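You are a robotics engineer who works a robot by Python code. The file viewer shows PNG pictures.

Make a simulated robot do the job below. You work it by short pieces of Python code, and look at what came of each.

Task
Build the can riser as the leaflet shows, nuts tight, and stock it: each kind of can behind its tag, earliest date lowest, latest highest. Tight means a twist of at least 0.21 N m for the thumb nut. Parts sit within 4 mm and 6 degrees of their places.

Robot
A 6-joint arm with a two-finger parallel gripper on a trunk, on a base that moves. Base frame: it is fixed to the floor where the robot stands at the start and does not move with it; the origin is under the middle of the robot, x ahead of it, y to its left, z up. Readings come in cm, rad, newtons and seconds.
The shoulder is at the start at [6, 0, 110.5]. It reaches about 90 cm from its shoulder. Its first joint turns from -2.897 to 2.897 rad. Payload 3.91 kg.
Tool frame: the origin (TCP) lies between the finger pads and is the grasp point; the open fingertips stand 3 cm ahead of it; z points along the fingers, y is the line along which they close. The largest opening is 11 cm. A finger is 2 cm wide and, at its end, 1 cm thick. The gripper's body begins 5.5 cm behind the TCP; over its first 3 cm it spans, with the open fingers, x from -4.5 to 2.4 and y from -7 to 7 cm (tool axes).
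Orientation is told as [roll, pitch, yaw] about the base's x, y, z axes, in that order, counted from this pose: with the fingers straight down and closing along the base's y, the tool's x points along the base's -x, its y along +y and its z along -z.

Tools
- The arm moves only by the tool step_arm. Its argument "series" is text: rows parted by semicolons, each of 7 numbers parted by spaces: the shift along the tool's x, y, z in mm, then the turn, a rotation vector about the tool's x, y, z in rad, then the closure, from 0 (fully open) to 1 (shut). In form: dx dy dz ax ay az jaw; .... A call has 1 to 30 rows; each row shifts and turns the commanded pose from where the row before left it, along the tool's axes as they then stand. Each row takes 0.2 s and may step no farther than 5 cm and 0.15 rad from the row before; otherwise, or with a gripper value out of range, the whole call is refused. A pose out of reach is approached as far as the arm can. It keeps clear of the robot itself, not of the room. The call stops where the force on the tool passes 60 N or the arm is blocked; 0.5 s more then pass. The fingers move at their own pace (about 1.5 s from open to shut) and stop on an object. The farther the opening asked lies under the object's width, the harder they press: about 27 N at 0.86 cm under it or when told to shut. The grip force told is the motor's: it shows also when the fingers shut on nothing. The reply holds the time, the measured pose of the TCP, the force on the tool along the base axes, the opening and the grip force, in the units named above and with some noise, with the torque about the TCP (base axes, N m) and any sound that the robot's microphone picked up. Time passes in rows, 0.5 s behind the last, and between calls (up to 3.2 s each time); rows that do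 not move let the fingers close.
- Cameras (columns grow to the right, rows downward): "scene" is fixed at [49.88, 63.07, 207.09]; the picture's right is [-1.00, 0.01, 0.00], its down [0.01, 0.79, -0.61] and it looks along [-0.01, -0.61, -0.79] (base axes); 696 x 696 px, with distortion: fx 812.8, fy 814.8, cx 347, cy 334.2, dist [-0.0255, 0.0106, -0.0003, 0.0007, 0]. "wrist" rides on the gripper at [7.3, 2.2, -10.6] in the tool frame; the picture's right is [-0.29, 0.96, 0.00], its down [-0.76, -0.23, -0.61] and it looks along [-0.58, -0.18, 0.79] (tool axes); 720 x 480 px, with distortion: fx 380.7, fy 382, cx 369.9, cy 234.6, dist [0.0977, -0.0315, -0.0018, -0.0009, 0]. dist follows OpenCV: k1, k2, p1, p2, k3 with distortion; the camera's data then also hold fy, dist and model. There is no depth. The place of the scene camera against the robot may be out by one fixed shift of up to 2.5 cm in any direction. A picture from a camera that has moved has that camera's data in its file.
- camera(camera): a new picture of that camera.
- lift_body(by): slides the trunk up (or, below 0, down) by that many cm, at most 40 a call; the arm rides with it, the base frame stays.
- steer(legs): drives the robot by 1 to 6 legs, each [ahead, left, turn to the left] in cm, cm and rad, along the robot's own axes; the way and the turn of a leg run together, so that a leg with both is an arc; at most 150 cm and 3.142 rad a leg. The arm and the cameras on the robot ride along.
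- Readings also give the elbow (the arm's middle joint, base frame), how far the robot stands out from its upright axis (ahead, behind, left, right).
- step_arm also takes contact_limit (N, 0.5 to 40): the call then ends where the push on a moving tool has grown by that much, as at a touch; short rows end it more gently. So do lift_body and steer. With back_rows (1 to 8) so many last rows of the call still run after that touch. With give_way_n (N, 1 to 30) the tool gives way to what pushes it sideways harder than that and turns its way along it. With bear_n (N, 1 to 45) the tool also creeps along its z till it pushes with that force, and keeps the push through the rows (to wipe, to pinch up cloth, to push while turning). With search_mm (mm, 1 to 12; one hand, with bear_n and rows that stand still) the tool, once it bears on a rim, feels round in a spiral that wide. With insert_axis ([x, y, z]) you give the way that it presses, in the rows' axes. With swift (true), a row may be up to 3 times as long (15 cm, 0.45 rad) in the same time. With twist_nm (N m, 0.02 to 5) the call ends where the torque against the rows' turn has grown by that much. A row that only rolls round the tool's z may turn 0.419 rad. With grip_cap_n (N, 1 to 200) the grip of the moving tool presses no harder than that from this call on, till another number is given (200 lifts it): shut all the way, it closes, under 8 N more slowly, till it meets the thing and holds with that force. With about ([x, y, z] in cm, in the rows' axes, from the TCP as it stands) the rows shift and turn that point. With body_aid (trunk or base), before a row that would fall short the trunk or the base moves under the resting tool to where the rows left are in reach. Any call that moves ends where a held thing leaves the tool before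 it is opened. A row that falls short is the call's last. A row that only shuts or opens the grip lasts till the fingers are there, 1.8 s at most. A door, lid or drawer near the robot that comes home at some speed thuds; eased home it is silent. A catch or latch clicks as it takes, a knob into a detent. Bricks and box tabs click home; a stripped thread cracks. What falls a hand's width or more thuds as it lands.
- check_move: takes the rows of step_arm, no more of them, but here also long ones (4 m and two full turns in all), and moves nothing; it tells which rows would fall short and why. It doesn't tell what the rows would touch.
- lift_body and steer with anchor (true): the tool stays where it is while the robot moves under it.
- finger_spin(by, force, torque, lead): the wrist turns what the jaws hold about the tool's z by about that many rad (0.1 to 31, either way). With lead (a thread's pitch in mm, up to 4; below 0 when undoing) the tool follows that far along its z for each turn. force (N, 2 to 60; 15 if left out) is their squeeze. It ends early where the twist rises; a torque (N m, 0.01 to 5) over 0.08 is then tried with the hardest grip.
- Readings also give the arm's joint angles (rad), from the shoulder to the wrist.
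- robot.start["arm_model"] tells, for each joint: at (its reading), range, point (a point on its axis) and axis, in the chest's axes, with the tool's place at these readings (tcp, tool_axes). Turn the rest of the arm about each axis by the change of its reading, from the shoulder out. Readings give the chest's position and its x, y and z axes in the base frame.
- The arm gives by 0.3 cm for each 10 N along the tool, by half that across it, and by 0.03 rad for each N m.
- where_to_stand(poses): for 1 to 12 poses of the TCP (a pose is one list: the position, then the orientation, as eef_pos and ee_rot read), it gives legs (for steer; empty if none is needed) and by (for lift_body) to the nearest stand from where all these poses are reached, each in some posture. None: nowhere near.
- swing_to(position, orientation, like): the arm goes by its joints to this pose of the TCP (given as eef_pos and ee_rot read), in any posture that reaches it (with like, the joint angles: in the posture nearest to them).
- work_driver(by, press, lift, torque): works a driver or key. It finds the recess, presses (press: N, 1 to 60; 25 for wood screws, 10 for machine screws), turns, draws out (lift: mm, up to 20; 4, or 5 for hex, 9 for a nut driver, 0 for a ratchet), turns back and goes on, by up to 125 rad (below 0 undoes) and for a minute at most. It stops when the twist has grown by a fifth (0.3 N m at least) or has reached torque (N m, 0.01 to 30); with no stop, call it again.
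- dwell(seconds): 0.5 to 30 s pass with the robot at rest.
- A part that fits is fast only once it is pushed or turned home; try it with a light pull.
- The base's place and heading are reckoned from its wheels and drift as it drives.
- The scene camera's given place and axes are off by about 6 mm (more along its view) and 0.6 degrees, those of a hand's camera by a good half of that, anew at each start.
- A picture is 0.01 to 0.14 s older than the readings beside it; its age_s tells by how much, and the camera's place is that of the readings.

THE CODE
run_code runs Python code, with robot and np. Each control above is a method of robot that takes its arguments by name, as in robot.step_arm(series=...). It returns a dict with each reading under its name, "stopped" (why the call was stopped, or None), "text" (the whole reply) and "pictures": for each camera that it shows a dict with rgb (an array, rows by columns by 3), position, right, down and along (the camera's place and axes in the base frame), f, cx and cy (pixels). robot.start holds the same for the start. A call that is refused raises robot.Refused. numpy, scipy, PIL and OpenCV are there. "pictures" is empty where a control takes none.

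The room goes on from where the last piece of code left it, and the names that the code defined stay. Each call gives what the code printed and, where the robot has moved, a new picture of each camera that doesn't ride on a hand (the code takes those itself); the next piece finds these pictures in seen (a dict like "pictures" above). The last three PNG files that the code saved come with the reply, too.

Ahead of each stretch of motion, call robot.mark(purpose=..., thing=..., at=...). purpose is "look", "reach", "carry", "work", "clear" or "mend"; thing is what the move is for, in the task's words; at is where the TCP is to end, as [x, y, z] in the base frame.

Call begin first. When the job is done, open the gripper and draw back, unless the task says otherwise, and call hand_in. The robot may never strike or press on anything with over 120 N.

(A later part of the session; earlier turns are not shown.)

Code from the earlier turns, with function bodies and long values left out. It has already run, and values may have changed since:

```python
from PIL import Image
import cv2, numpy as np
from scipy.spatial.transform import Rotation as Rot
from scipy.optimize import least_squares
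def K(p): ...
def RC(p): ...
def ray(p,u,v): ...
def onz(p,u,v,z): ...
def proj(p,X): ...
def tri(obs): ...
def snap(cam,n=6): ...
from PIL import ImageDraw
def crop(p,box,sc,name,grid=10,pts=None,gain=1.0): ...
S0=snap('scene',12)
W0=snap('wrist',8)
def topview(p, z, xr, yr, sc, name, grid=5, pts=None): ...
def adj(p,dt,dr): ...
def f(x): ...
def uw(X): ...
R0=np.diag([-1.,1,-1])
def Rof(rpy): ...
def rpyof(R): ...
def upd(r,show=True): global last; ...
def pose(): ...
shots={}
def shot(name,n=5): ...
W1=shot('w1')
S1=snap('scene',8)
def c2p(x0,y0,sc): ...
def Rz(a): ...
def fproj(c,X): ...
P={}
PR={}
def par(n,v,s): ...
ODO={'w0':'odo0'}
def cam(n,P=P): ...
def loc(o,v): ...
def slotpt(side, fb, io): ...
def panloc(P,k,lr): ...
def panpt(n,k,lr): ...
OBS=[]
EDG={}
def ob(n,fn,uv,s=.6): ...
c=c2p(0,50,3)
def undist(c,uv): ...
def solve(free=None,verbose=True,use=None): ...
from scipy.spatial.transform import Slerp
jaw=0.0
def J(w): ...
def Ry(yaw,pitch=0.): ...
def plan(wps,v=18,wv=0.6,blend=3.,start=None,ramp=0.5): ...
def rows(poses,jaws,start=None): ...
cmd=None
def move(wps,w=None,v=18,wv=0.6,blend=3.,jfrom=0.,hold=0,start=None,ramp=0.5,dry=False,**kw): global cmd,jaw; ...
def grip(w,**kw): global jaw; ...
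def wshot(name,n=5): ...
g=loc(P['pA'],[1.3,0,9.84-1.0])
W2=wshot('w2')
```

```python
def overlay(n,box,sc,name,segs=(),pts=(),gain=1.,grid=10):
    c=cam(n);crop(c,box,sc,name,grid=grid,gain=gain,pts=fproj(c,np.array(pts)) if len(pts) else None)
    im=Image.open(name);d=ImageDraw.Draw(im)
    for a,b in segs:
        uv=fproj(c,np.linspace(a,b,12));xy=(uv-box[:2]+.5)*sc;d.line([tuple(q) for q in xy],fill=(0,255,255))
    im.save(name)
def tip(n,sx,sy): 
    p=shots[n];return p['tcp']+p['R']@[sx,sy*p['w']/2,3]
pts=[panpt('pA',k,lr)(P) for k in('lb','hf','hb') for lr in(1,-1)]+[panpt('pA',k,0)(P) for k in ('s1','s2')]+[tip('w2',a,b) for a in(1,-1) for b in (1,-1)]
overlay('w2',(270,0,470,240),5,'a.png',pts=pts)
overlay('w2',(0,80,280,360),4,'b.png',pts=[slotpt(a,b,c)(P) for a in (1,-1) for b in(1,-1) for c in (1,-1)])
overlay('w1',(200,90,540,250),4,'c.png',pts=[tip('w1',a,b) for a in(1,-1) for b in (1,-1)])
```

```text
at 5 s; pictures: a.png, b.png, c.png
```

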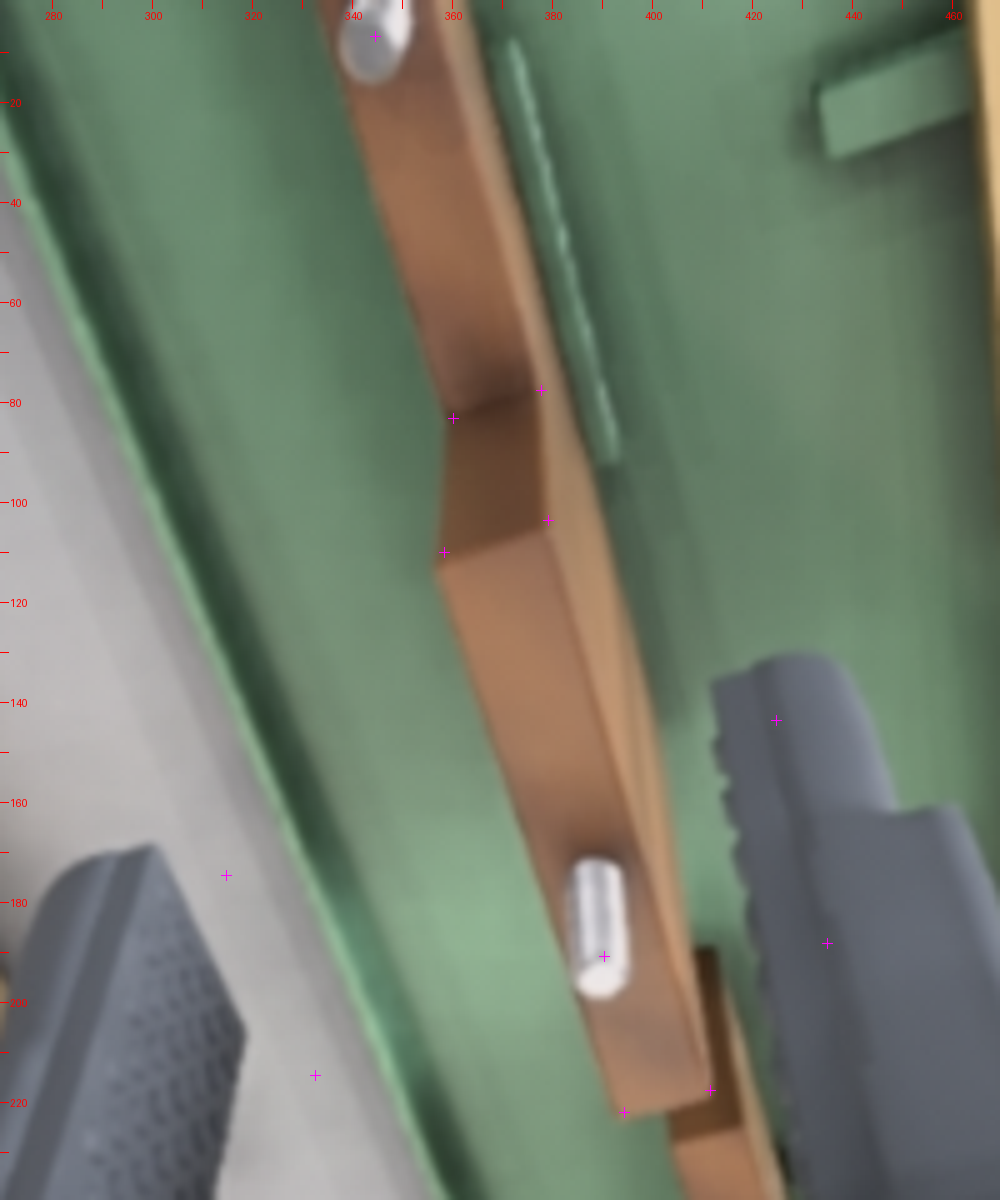

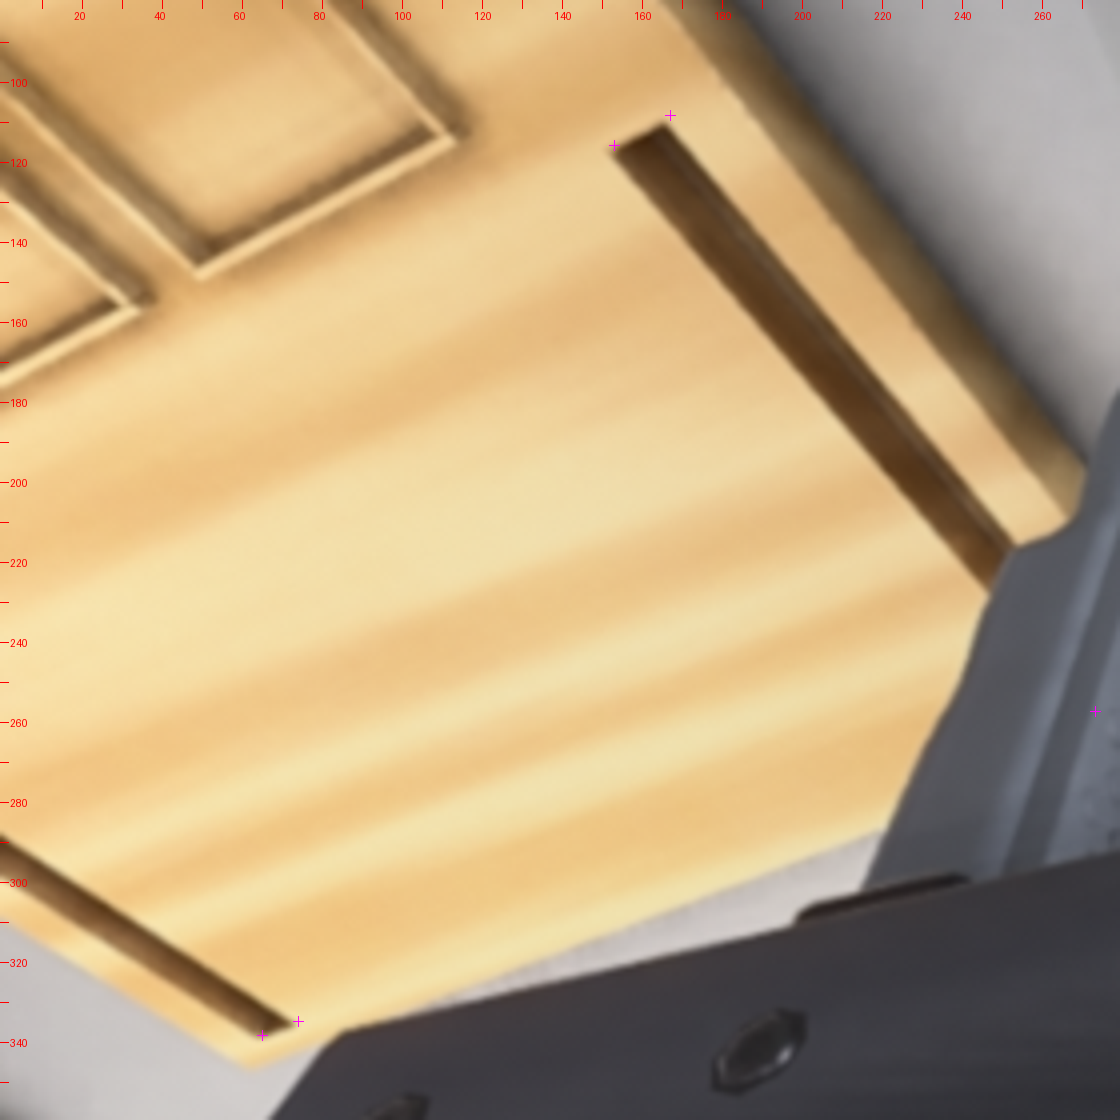

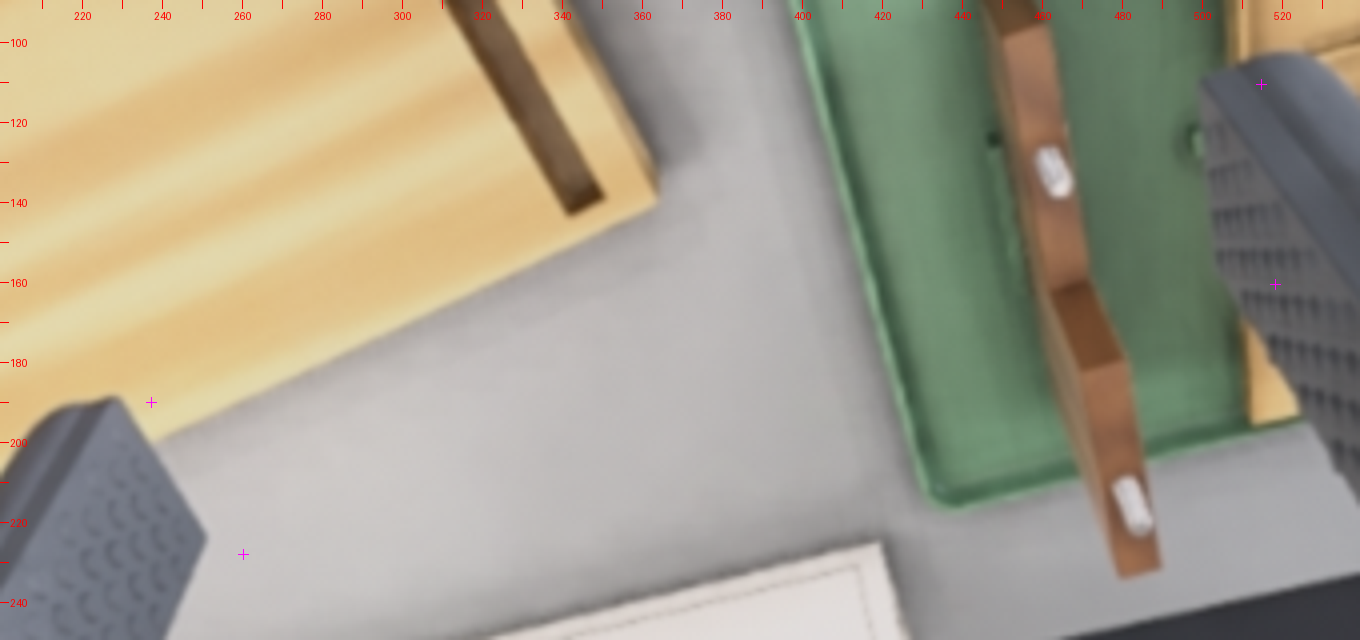

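```python
c=c2p(270,0,5)
for k,lr,xy in [('lb',-1,(447,417)),('lb',1,(540,388)),('hf',-1,(436,567)),('hf',1,(549,527)),('hb',-1,(619,1121)),('hb',1,(712,1098)),('s2',0,(602,978)),('s1',0,(371,55))]: ob('w2',panpt('pA',k,lr),c(*xy),.8)
def tipf(n,sx,sy):
    def f(P):
        p=shots[n];x0,hw,z,dz,dy=P['fing'];v=p['tcp']+p['R']@[x0+sx*hw,sy*(p['w']/2+dy),z+dz*(11-p['w'])/11]
        if 'n_'+n in P:
            x=P['n_'+n];v=p['tcp']+Rot.from_rotvec(x[3:]).apply(v-p['tcp'])+x[:3]
        return v
    return f
par('fing',[0,1,3,0,0],[.03,.1,.1,1,.1]);par('n_w1',np.zeros(6),[.04]*3+[.0012]*3)
ob('w2',tipf('w2',1,-1),c(156,843),.7);ob('w2',tipf('w2',-1,-1),c(247,1033),.7);ob('w2',tipf('w2',1,1),c(711,681),.7)
c=c2p(200,90,4)
ob('w1',tipf('w1',1,-1),c(118,396),.7);ob('w1',tipf('w1',-1,-1),c(207,537),.7);ob('w1',tipf('w1',1,1),c(1200,77),.7);ob('w1',tipf('w1',-1,1),c(1215,275),1.5)
c=c2p(0,80,4)
for a,xy in [((1,-1,-1),(611,153)),((1,-1,1),(666,122)),((-1,1,-1),(296,1024)),((-1,1,1),(259,1038))]: ob('w2',slotpt(*a),c(*xy),.5)
solve()
for o in OBS[-11:-4]: print(o[0],fproj(cam(o[0]),o[1](P))[0]-o[2])
```

```text
mount [0.093, 0.6572, -0.6216, 0.0053, -0.0019, 0.0078] +- [0.08  0.056 0.161 0.002 0.002 0.003]
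scene [-0.0692, -0.0159, -0.3937, -0.009, 0.0063, 0.0252] +- [0.481 0.433 0.576 0.004 0.004 0.003]
odo0 [0.1814, -0.0523, 0.0145] +- [0.145 0.344 0.006]
board [49.7126, -18.9889, 88.0863, -0.549] +- [0.112 0.166 0.239 0.003]
slot [12.8335, 14.3322, 1.2519] +- [0.064 0.07  0.026]
pA [60.4944, 6.5185, 86.4557, -0.6988] +- [0.073 0.083 0.272 0.004]
pB [74.2926, -5.1306, 86.2806, -0.6994] +- [0.126 0.129 0.3   0.004]
panel [14.0623, 1.0798, 5.4443, 9.8607, 0.083, -3.6925, 3.8996, 1.7876] +- [0.088 0.023 0.118 0.137 0.032 0.054 0.062 0.099]
n_w2 [0.0032, -0.0034, -0.0054, -0.0002, -0.0004, 0.0002] +- [0.035 0.036 0.039 0.001 0.001 0.001]
fing [-0.0013, 0.9988, 3.0666, 0.6795, 0.1738] +- [0.03  0.018 0.106 0.088 0.042]
n_w1 [-0.0042, 0.0035, 0.0084, -0.0, 0.0005, -0.0005] +- [0.035 0.036 0.039 0.001 0.001 0.001]
{'s0': 0.34, 'w1': 0.5, 'w0': 0.33, 'w2': 0.62}
w2 [1.626 0.007]
w2 [ 1.172 -0.039]
w2 [0.971 0.494]
w1 [-1.704 -0.73 ]
w1 [-0.911  0.492]
w1 [-0.796  0.076]
w1 [ 0.045 -1.606]
at 5 s; pictures: none, as the robot has not moved
```

```python
g=loc(P['pA'],[1.4,0,P['panel'][3]-1.0]);print(g)
robot.mark(purpose='reach',thing='side panel',at=list(g))
move([(g,Ry(P['pA'][3]))],w=3.0,v=10)
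W3=wshot('w3')
pts=[panpt('pA',k,lr)(P) for k in('lb','hf','hb') for lr in(1,-1)]+[panpt('pA',k,0)(P) for k in ('s1','s2')]+[tipf('w3',a,b)(P) for a in(1,-1) for b in (1,-1)]
overlay('w3',(230,0,530,330),4,'a.png',pts=pts)
overlay('w3',(0,0,720,480),2,'b.png',pts=[slotpt(a,b,c)(P) for a in (1,) for b in(1,-1) for c in (1,-1)],grid=0)
```

```text
[61.566  5.618 95.316]
t 6.9 pos [61.55, 5.69, 95.3] rot [0.001, 0.004, -0.696] F [-0.4, 0.4, -0.3] T [0.0, 0.03, 0.02] w 2.95 g 0.0 stop None
  err [-0.02  0.07 -0.02] [0.003 0.002 0.003] q [-0.764, 0.675, 0.0, 1.641, 0.005, 0.827, 0.744] trunk [-54.5, 4.5]
   ["joints allow a turn about the tool's z of: [2.269, -3.665]"]
at 7 s; pictures: scene, a.png, b.png
```

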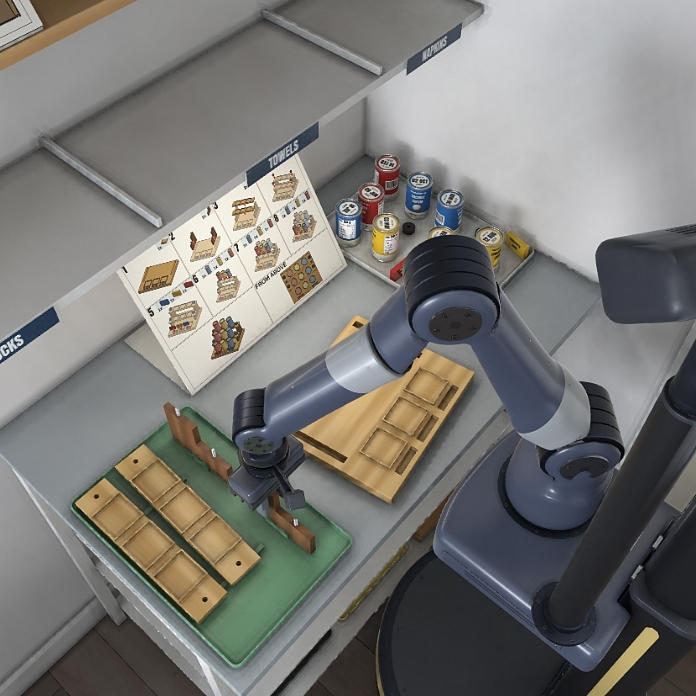

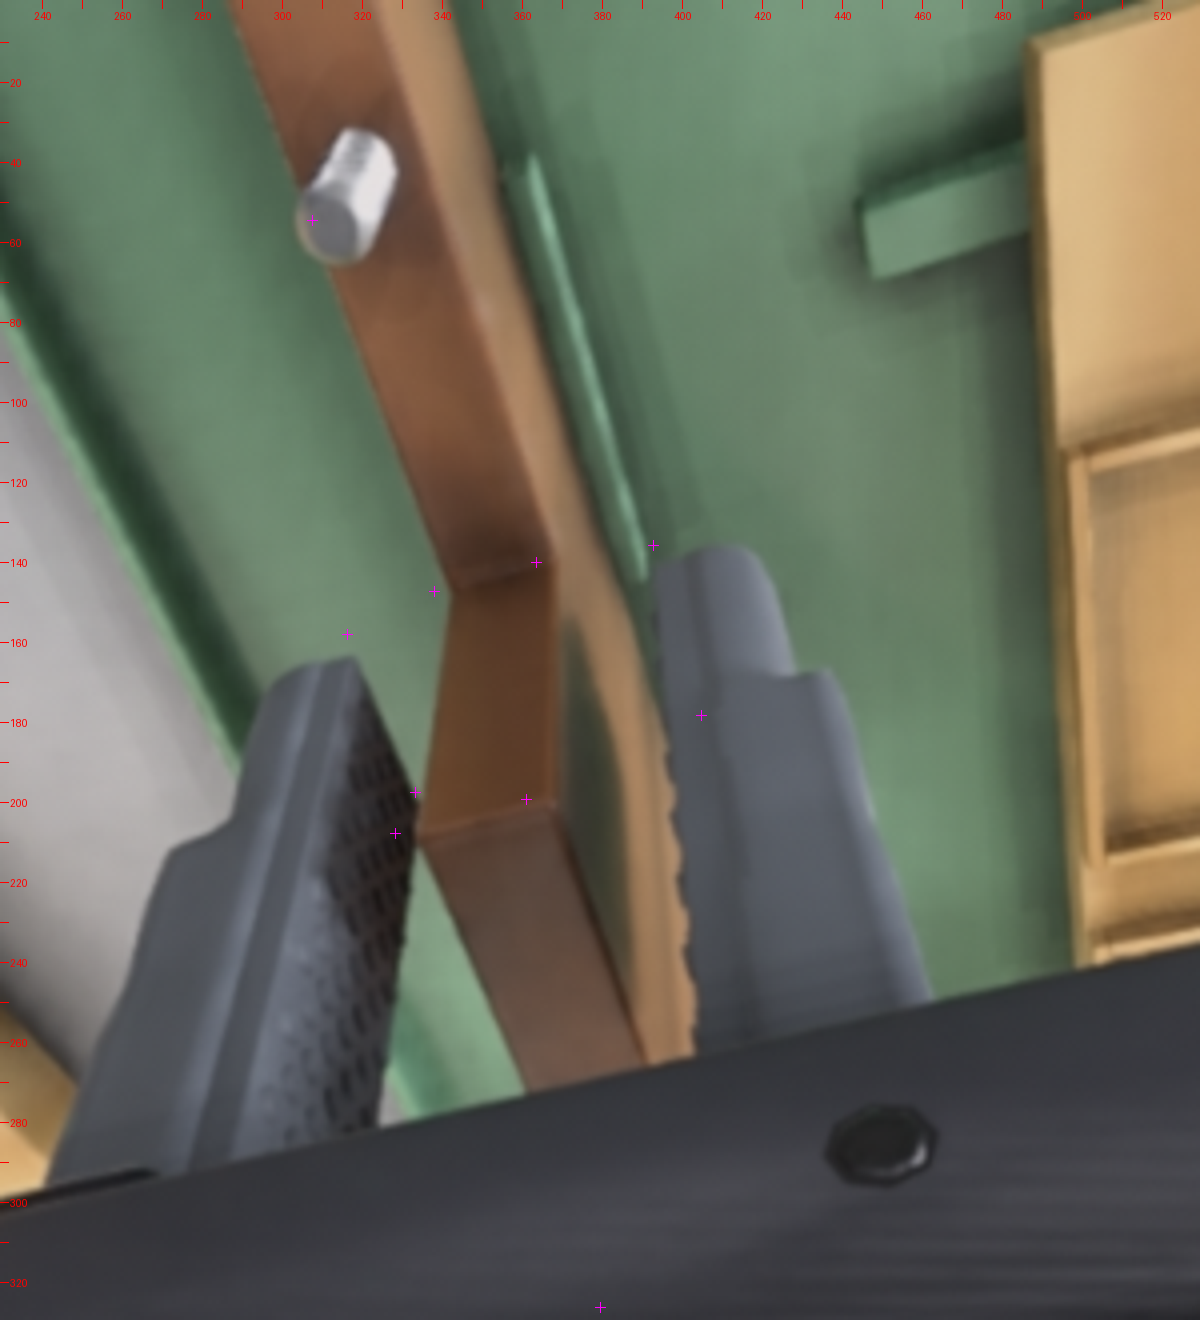

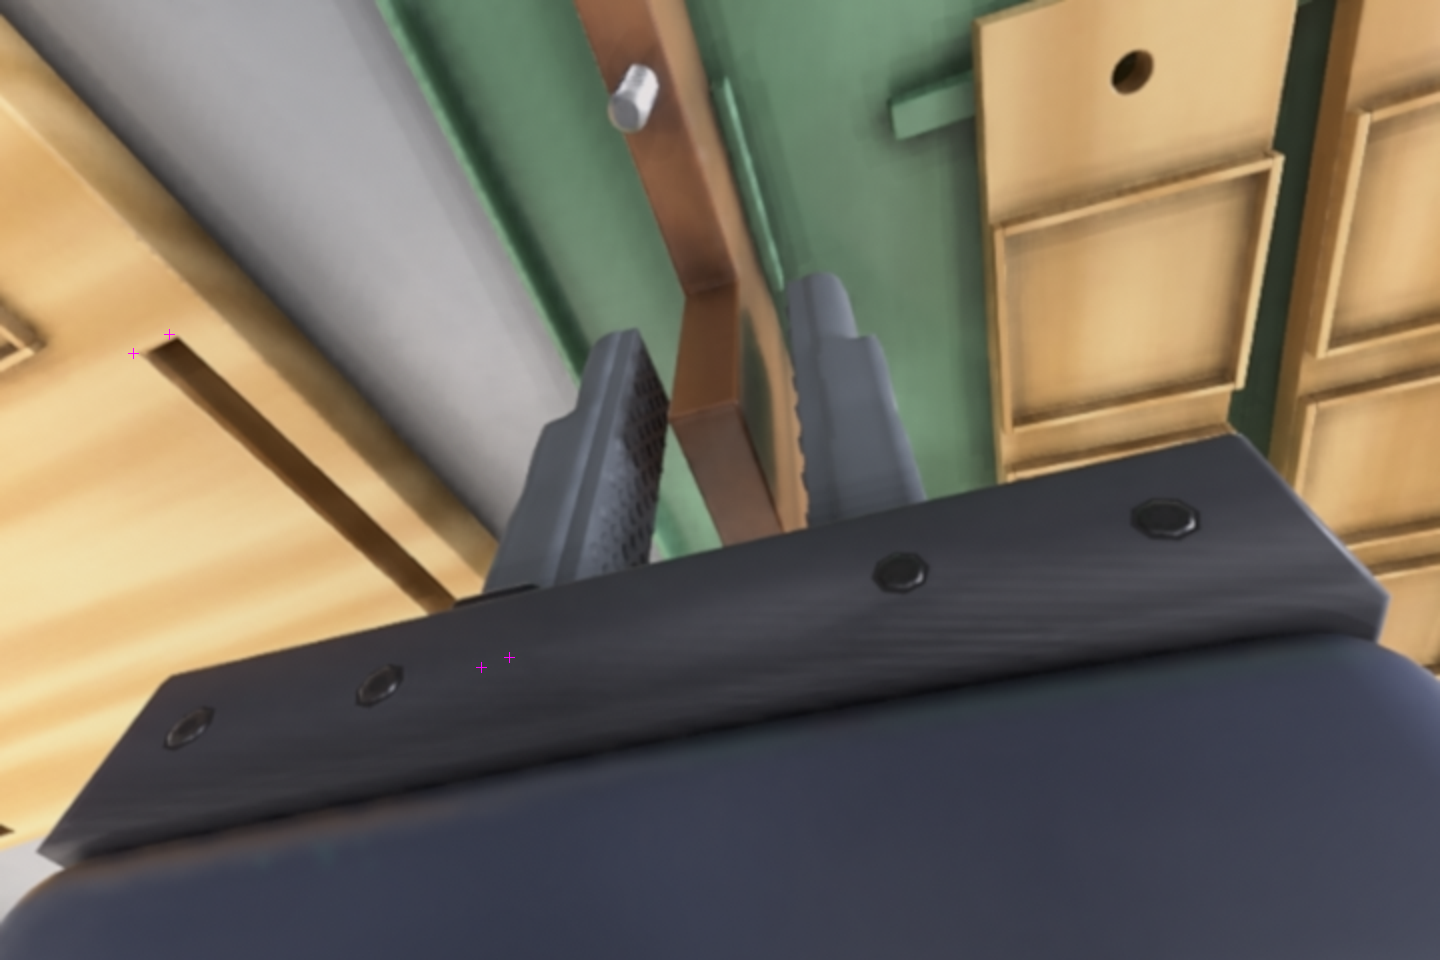

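```python
for n in ('w0','w1','w2','w3'):
    p=shots[n];print(n,p['R'].T@(p['position']-p['tcp']),(p['R'].T@RC(p)).T.round(4).tolist())
r=robot.camera(camera='wrist');print({k:v for k,v in r.items() if k not in('pictures',)})
for i in range(3):
    q=robot.camera(camera='wrist')['pictures']['wrist'];print(q['position'],q['along'],q['age_s'])
```

```text
w0 [  7.409   1.938 -10.693] [[-0.2901, 0.957, -0.003], [-0.7598, -0.2322, -0.6073], [-0.5819, -0.1739, 0.7945]]
w1 [  7.149   2.051 -10.551] [[-0.2902, 0.957, 0.0006], [-0.7611, -0.2304, -0.6064], [-0.5801, -0.1764, 0.7952]]
w2 [  7.396   1.997 -10.499] [[-0.2889, 0.9573, -0.0021], [-0.7601, -0.2307, -0.6075], [-0.5821, -0.1739, 0.7943]]
w3 [  7.117   2.022 -10.4  ] [[-0.2889, 0.9574, -0.0002], [-0.761, -0.2298, -0.6067], [-0.5808, -0.1752, 0.795]]
{'stopped': None, 'text': 'taken', 'taken': ''}
[ 57.41  11.77 105.73] [ 0.332 -0.504 -0.797] 0.113
[ 57.41  11.77 105.73] [ 0.332 -0.504 -0.797] 0.113
[ 57.41  11.77 105.73] [ 0.332 -0.504 -0.797] 0.113
at 7 s; pictures: none, as the robot has not moved
```

```python
M_POS=np.array([7.3,2.2,-10.6]);M_R=Rot.from_matrix([shots[n]['R'].T@RC(shots[n]) for n in('w0','w1','w2','w3')]).mean().as_matrix()
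def tool(n,P=P):
    p=shots[n];t=p['tcp'];R=p['R']
    if 'n_'+n in P:
        x=P['n_'+n];t=t+x[:3];R=Rot.from_rotvec(x[3:]).as_matrix()@R
    if n in ODO:
        x=P[ODO[n]];t=Rz(x[2])@t+[x[0],x[1],0];R=Rz(x[2])@R
    return t,R
def cam(n,P=P):
    p=shots[n];c={k:p[k] for k in('f','fy','cx','cy','dist','rgb')}
    if n[0]=='s':
        if p.get('_R') is None: p['_R']=RC(p)
        x=P[p.get('sc','scene')];pos=np.array(p['position'])+x[:3];R=Rot.from_rotvec(x[3:]).as_matrix()@p['_R']
    else:
        x=P['mount'];t,Rt=tool(n,P);pos=t+Rt@(M_POS+x[:3]);R=Rt@Rot.from_rotvec(x[3:]).as_matrix()@M_R
    c['position']=pos;c['Rc']=R;c['right'],c['down'],c['along']=R.T
    return c
def tipf(n,sx,sy):
    def f(P):
        x0,hw,z,dz,dy=P['fing'];t,R=tool(n,P);return t+R@[x0+sx*hw,sy*(shots[n]['w']/2+dy),z]
    return f
OBS[:]=[o for o in OBS if 'tipf' not in o[1].__qualname__]
c=c2p(270,0,5);ob('w2',tipf('w2',1,-1),c(156,843),.7);ob('w2',tipf('w2',-1,-1),c(247,1033),.7);ob('w2',tipf('w2',1,1),c(711,681),.7)
c=c2p(200,90,4);ob('w1',tipf('w1',1,-1),c(118,396),.7);ob('w1',tipf('w1',-1,-1),c(207,537),.7);ob('w1',tipf('w1',1,1),c(1200,77),.7);ob('w1',tipf('w1',-1,1),c(1215,275),1.5)
c=c2p(230,0,4);ob('w3',tipf('w3',1,-1),c(355,655),.7);ob('w3',tipf('w3',1,1),c(654,566),.7)
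for k,lr,xy in [('lb',-1,(452,592)),('lb',1,(555,563)),('hf',-1,(418,838)),('hf',1,(553,803)),('s1',0,(329,228))]: ob('w3',panpt('pA',k,lr),c(*xy),1)
for n in('w0','w1','w2','w3'): par('n_'+n,np.zeros(6),[.12]*3+[.002]*3)
def edge(n,fa,fb,pol,key,t0=.08,t1=.92,rng=4,chan=None,sig=.35,thr=3,mask=None):
    """edge points near segment a-b; pol +1: brighter on the right of a->b in the picture, -1 darker, 0 any"""
    from scipy.ndimage import map_coordinates,gaussian_filter1d
    c=cam(n);A,B=fa(P),fb(P);img=c['rgb'].astype(float)@(np.array([.33,.34,.33]) if chan is None else np.array(chan,float))
    L=np.linalg.norm(np.diff(fproj(c,np.array([A+(B-A)*t0,A+(B-A)*t1])),axis=0));m=int(np.clip(L/5,3,24));out=[]
    for t in np.linspace(t0,t1,m):
        u=fproj(c,np.array([A+(B-A)*t,A+(B-A)*(t+.01)]));d=u[1]-u[0];d/=np.linalg.norm(d);nn=np.array([-d[1],d[0]]);u=u[0]
        if not(rng+2<u[0]<img.shape[1]-rng-3 and rng+2<u[1]<img.shape[0]-rng-3): continue
        if mask is not None and not mask(u): continue
        s=np.arange(-rng-1.5,rng+1.51,.25);pr=0
        for k in(-1,0,1):
            q=u+np.outer(s,nn)+k*d;pr=pr+map_coordinates(img,[q[:,1],q[:,0]],order=3,prefilter=False,mode='nearest')/3
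        g=gaussian_filter1d(pr,2,order=1)*4;g=np.abs(g) if pol==0 else g*pol
        i=6+np.argmax(g[6:-6])
        if g[i]<thr or i in(6,len(s)-7): continue
        dd=(g[i-1]-g[i+1])/(2*(g[i-1]-2*g[i]+g[i+1]));out.append(u+nn*(s[i]+.25*dd))
    if len(out)>=2:
        EDG[(n,key)]=(n,fa,fb,undist(c,out),sig*np.sqrt(max(1,len(out)/4)));EPT[(n,key)]=np.array(out)
    else: EDG.pop((n,key),None);EPT.pop((n,key),None)
    return len(out)
EPT={}
def showedges(n,box,sc,name,gain=1.):
    pts=[v for k,v in EPT.items() if k[0]==n];crop(shots[n],box,sc,name,gain=gain)
    im=Image.open(name);d=ImageDraw.Draw(im)
    for q in (np.concatenate(pts)-box[:2]+.5)*sc: d.ellipse([q[0]-2,q[1]-2,q[0]+2,q[1]+2],fill=(0,255,255))
    im.save(name)
def slotedges(n,side,which='oifb',t=(.08,.92),rng=4,mask=None):
    # walk round the slot so that its dark inside is always on the same side
    cs={'f':((side,-1,-1),(side,-1,1)),'o':((side,-1,1),(side,1,1)),'b':((side,1,1),(side,1,-1)),'i':((side,1,-1),(side,-1,-1))}
    c=cam(n);ctr=fproj(c,(slotpt(side,1,1)(P)+slotpt(side,-1,-1)(P))/2)[0];r=[]
    for k in which:
        a,b=cs[k];fa,fb=slotpt(*a),slotpt(*b)
        inw=np.array([0,0,0.]);mid=(fa(P)+fb(P))/2;cc=(slotpt(side,1,1)(P)+slotpt(side,-1,-1)(P))/2
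        u=fproj(c,np.array([mid,mid+(fb(P)-fa(P))*.01,mid+(cc-mid)*.01]));d=u[1]-u[0];pol=-np.sign(np.array([-d[1],d[0]])@(u[2]-u[0]))
        tt=(.3,.7) if k in 'fb' else t
        if side<0 or True:
            if k=='i': tt=(1-tt[1],1-tt[0])
        r.append(edge(n,fa,fb,pol,('slot',side,k),*tt,rng=rng,mask=mask))
    return r
solve(verbose=False)
print(slotedges('w1',1),slotedges('w1',-1),slotedges('s0',1,rng=2.5),slotedges('s0',-1,rng=2.5),slotedges('w2',1,'oif',(.04,.5)),slotedges('w2',-1,'oib',(.65,.95),rng=3),slotedges('w3',1,'oif',(.04,.55),rng=6),slotedges('w0',1,'oif',(.04,.2),rng=3))
solve()
for n in ('w0','w1','w2','w3'):
    p=shots[n];print(n,'cam-implied minus eef',(p['position']-p['R']@M_POS-p['tcp']),'fit',P['n_'+n][:3])
t,R=tool('w3');print('panel in tool',R.T@(loc(P['pA'],[1.4,0,P['panel'][3]-1])-t))
showedges('w3',(0,100,300,340),4,'a.png')
```

```text
{'s0': 0.35, 'w1': 0.47, 'w0': 0.34, 'w2': 0.43, 'w3': 0.45}
[24, 24, 3, 3] [22, 22, 3, 3] [13, 13, 3, 3] [12, 12, 3, 3] [19, 19, 3] [9, 9, 3] [24, 24, 3] [3, 3, 3]
mount [-0.0997, 0.4119, -0.3974, 0.0053, -0.0031, 0.0082] +- [0.059 0.044 0.123 0.002 0.002 0.003]
scene [0.1312, -0.1472, -0.8495, -0.0103, 0.0062, 0.0243] +- [0.428 0.44  0.622 0.003 0.003 0.003]
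odo0 [0.1033, -0.1085, 0.0118] +- [0.221 0.322 0.005]
board [49.8452, -19.054, 88.0555, -0.5496] +- [0.118 0.203 0.235 0.003]
slot [12.8129, 14.3071, 1.2737] +- [0.08  0.086 0.013]
pA [60.6203, 6.3934, 86.4147, -0.6976] +- [0.09  0.097 0.273 0.004]
pB [74.3537, -5.2034, 86.3337, -0.6998] +- [0.144 0.146 0.288 0.005]
panel [14.0037, 1.0848, 5.3983, 9.8313, 0.0831, -3.6971, 3.8482, 1.8431] +- [0.097 0.021 0.116 0.131 0.03  0.05  0.06  0.09 ]
n_w2 [-0.0456, 0.0949, -0.0282, -0.0007, -0.0007, 0.0005] +- [0.075 0.079 0.079 0.001 0.002 0.001]
fing [0.0017, 0.9727, 3.0502, 0.0, 0.0928] +- [0.03  0.015 0.1   1.    0.021]
n_w1 [0.0652, 0.0224, 0.0639, -0.0002, 0.0015, -0.0009] +- [0.082 0.085 0.102 0.002 0.002 0.001]
n_w3 [-0.0255, -0.1188, -0.0301, -0.0001, -0.0002, -0.0005] +- [0.076 0.084 0.098 0.002 0.002 0.002]
n_w0 [0.0041, -0.0044, -0.0023, -0.0, 0.0, 0.0004] +- [0.118 0.118 0.105 0.002 0.002 0.002]
{'s0': 0.35, 'w1': 0.47, 'w0': 0.33, 'w2': 0.44, 'w3': 0.46, 'w1e': 0.11, 's0e': 0.13, 'w2e': 0.09, 'w3e': 0.13, 'w0e': 0.08}
w0 cam-implied minus eef [-0.109 -0.262  0.094] fit [ 0.004 -0.004 -0.002]
w1 cam-implied minus eef [ 0.017 -0.212 -0.048] fit [0.065 0.022 0.064]
w2 cam-implied minus eef [-0.204 -0.093 -0.101] fit [-0.046  0.095 -0.028]
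w3 cam-implied minus eef [ 0.026 -0.253 -0.201] fit [-0.025 -0.119 -0.03 ]
panel in tool [-0.179  0.049  0.023]
at 7 s; pictures: a.png
```

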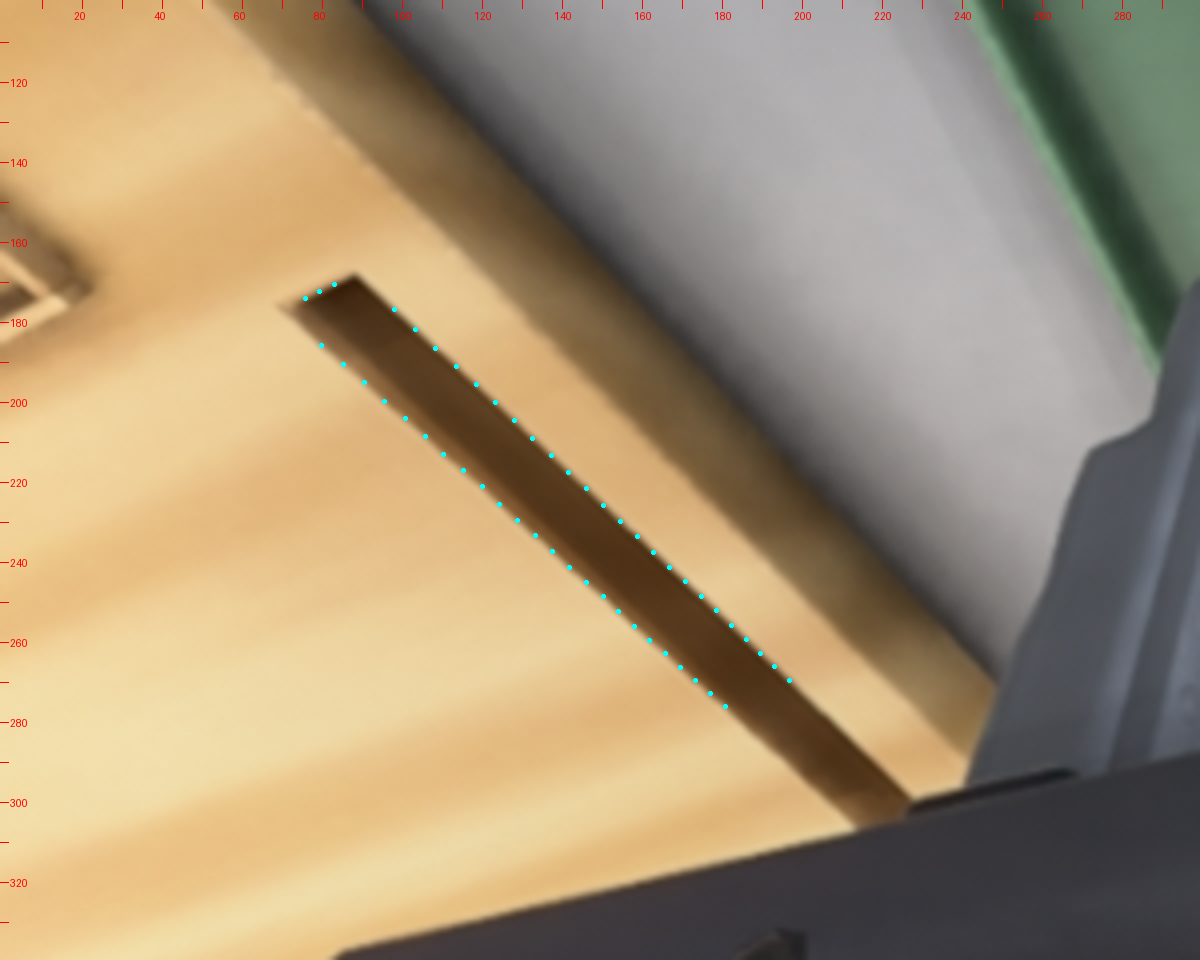

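```python
def wshot(name,n=5):
    p=shot(name,n);d=p['R'].T@(p['position']-p['tcp'])-np.array([7.27,2.0,-10.54]);p['d']=d
    par('n_'+name,np.r_[.5*p['R']@d,0,0,0],[.08]*3+[.002]*3);return p
for n in('w0','w1','w2','w3'):
    p=shots[n];d=p['R'].T@(p['position']-p['tcp'])-np.array([7.27,2.0,-10.54]);p['d']=d;PR['n_'+n]=(np.r_[.5*p['R']@d,0,0,0],np.array([.08]*3+[.002]*3))
robot.mark(purpose='reach',thing='side panel',at=list(g))
r=grip(0);print(r['text'])
W4=wshot('w4');print(W4['d'])
pts=[panpt('pA',k,lr)(P) for k in('lb','hf','hb') for lr in(1,-1)]+[panpt('pA',k,0)(P) for k in ('s1','s2')]+[tipf('w4',a,b)(P) for a in(1,-1) for b in (1,-1)]
overlay('w4',(230,0,530,330),4,'a.png',pts=pts)
```

```text
t 7.7 pos [61.53, 5.62, 95.33] rot [0.0, -0.006, -0.695] F [-1.1, 0.5, 1.3] T [-0.03, -0.12, 0.06] w 1.18 g 27.1 stop None
time: 7.7
eef_pos: [61.53, 5.62, 95.33]
ee_rot: [0.0, -0.006, -0.695]
ft_force: [-1.1, 0.5, 1.3]
mean force: [-0.07, 0.02, 0.33]
ft_torque: [-0.03, -0.12, 0.06]
grip_width: 1.18
grasp_force: 27.1
joint angles: [-0.77, 0.674, 0.0, 1.642, -0.005, 0.82, 0.756]
elbow: [39.01, 4.07, 141.09]
joints allow a turn about the tool's z of: [2.269, -3.665]
trunk travel left (down, up): [-54.5, 4.5]
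robot x, y, heading: [13.65, 6.97, -0.711]
stands out: [42.8, 29.6, 35.9, 29.6]
chest position: [14.11, 7.22, 110.48]
chest axes: [[0.7573, -0.653, -0.0003], [0.653, 0.7573, -0.0012], [0.001, 0.0007, 1.0]]
[-0.064  0.143  0.177]
at 8 s; pictures: scene, a.png
```

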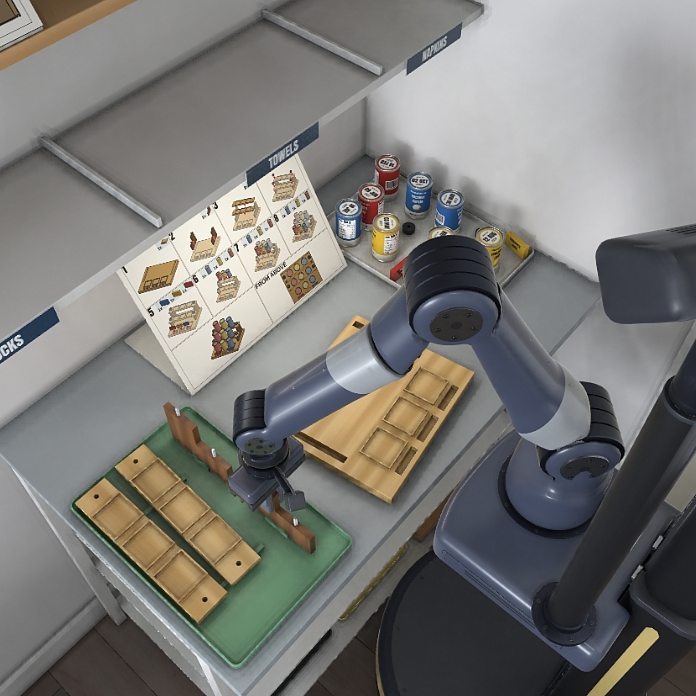

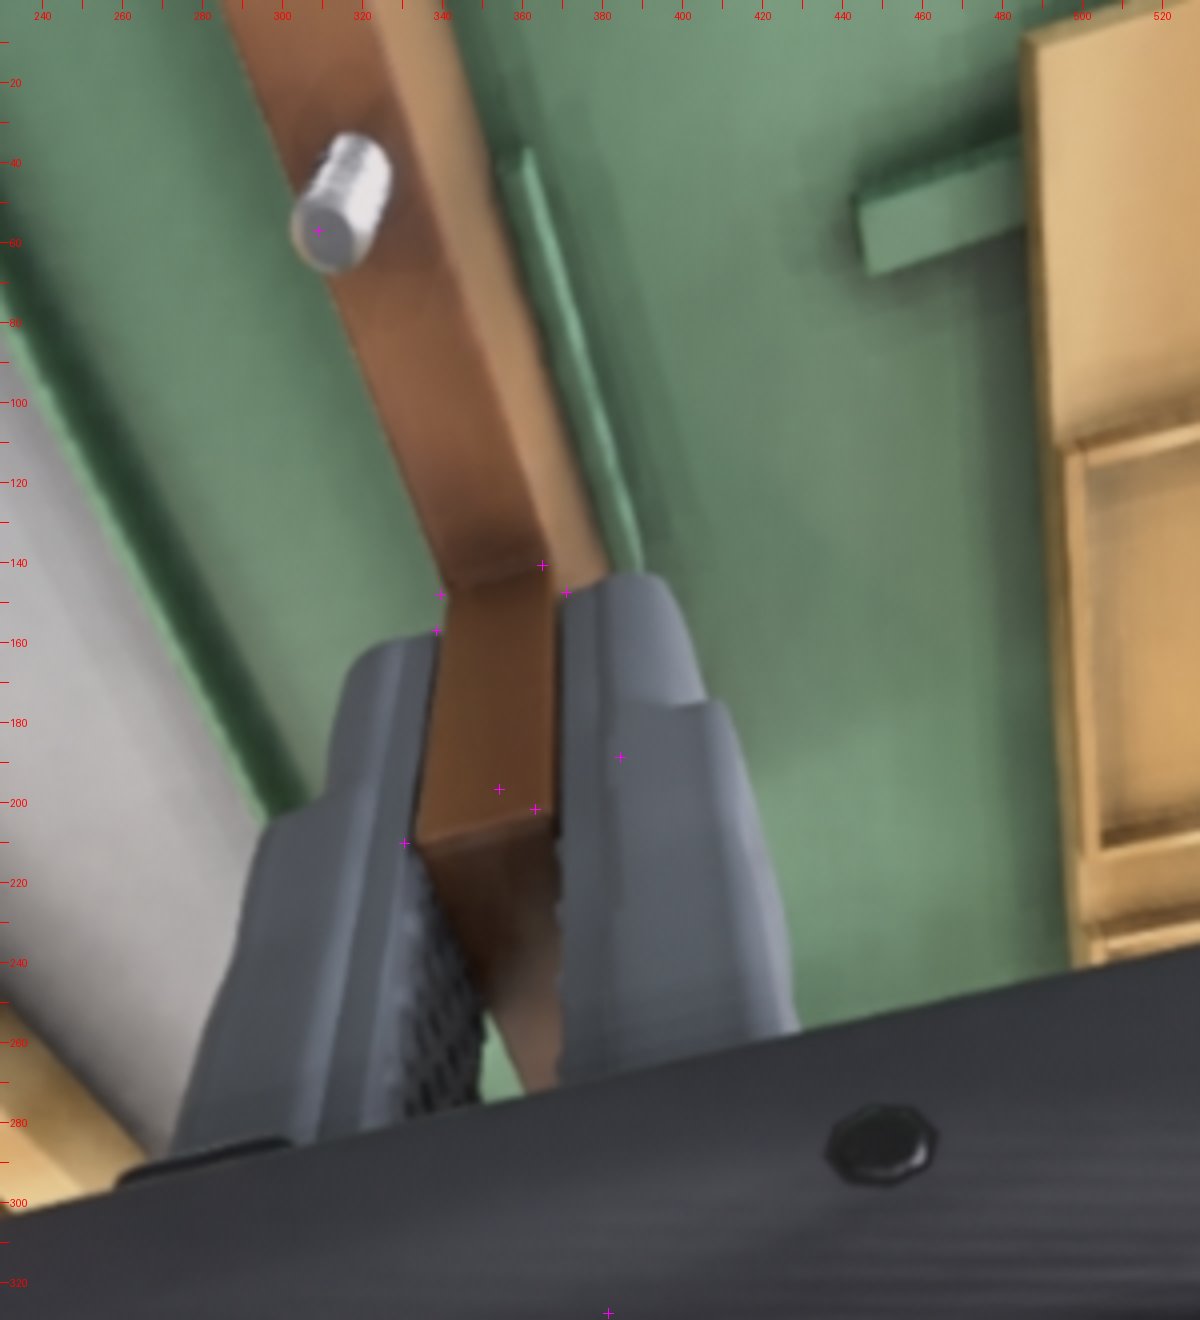

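```python
solve(verbose=False)
def slotctr(side): return loc(P['board'],[0,side*P['slot'][0],0])
byaw=P['board'][3]
t3,R3=tool('w3');off=Rz(P['pA'][3]).T@(t3-P['pA'][:3]);print(off)
h=slotctr(-1)+Rz(byaw)@[off[0],0,off[2]+1.5];print(h)
p,R=pose()
robot.mark(purpose='carry',thing='side panel',at=list(h-[0,0,3]))
move([(p+[0,0,6.5],Ry(P['pA'][3])),(h+[0,0,2.5],Ry(byaw)),(h,Ry(byaw))],v=16,blend=2.5)
W5=wshot('w5');print(W5['d'])
overlay('w5',(0,0,720,480),2,'a.png',pts=[slotpt(a,b,c)(P) for a in (1,-1) for b in(1,-1) for c in (1,-1)],grid=0)
overlay('w5',(230,0,530,330),4,'b.png')
```

```text
{'s0': 0.35, 'w1': 0.47, 'w0': 0.34, 'w2': 0.43, 'w3': 0.47, 'w1e': 0.11, 's0e': 0.14, 'w2e': 0.09, 'w3e': 0.13, 'w0e': 0.08}
[ 1.211 -0.04   8.897]
[ 44.199 -30.695  98.359]
t 12.4 pos [43.87, -30.56, 98.14] rot [0.005, 0.006, -0.557] F [-0.5, -0.1, -0.8] T [-0.03, 0.0, -0.01] w 1.18 g 26.6 stop None
  err [-0.33  0.14 -0.22] [ 0.007  0.003 -0.008] q [0.215, 0.6, 0.0, 1.649, 0.003, 0.895, -0.372] trunk [-54.5, 4.5]
   ["joints allow a turn about the tool's z of: [3.316, -2.618]"]
[-0.109  0.029  0.053]
at 12 s; pictures: scene, a.png, b.png
```

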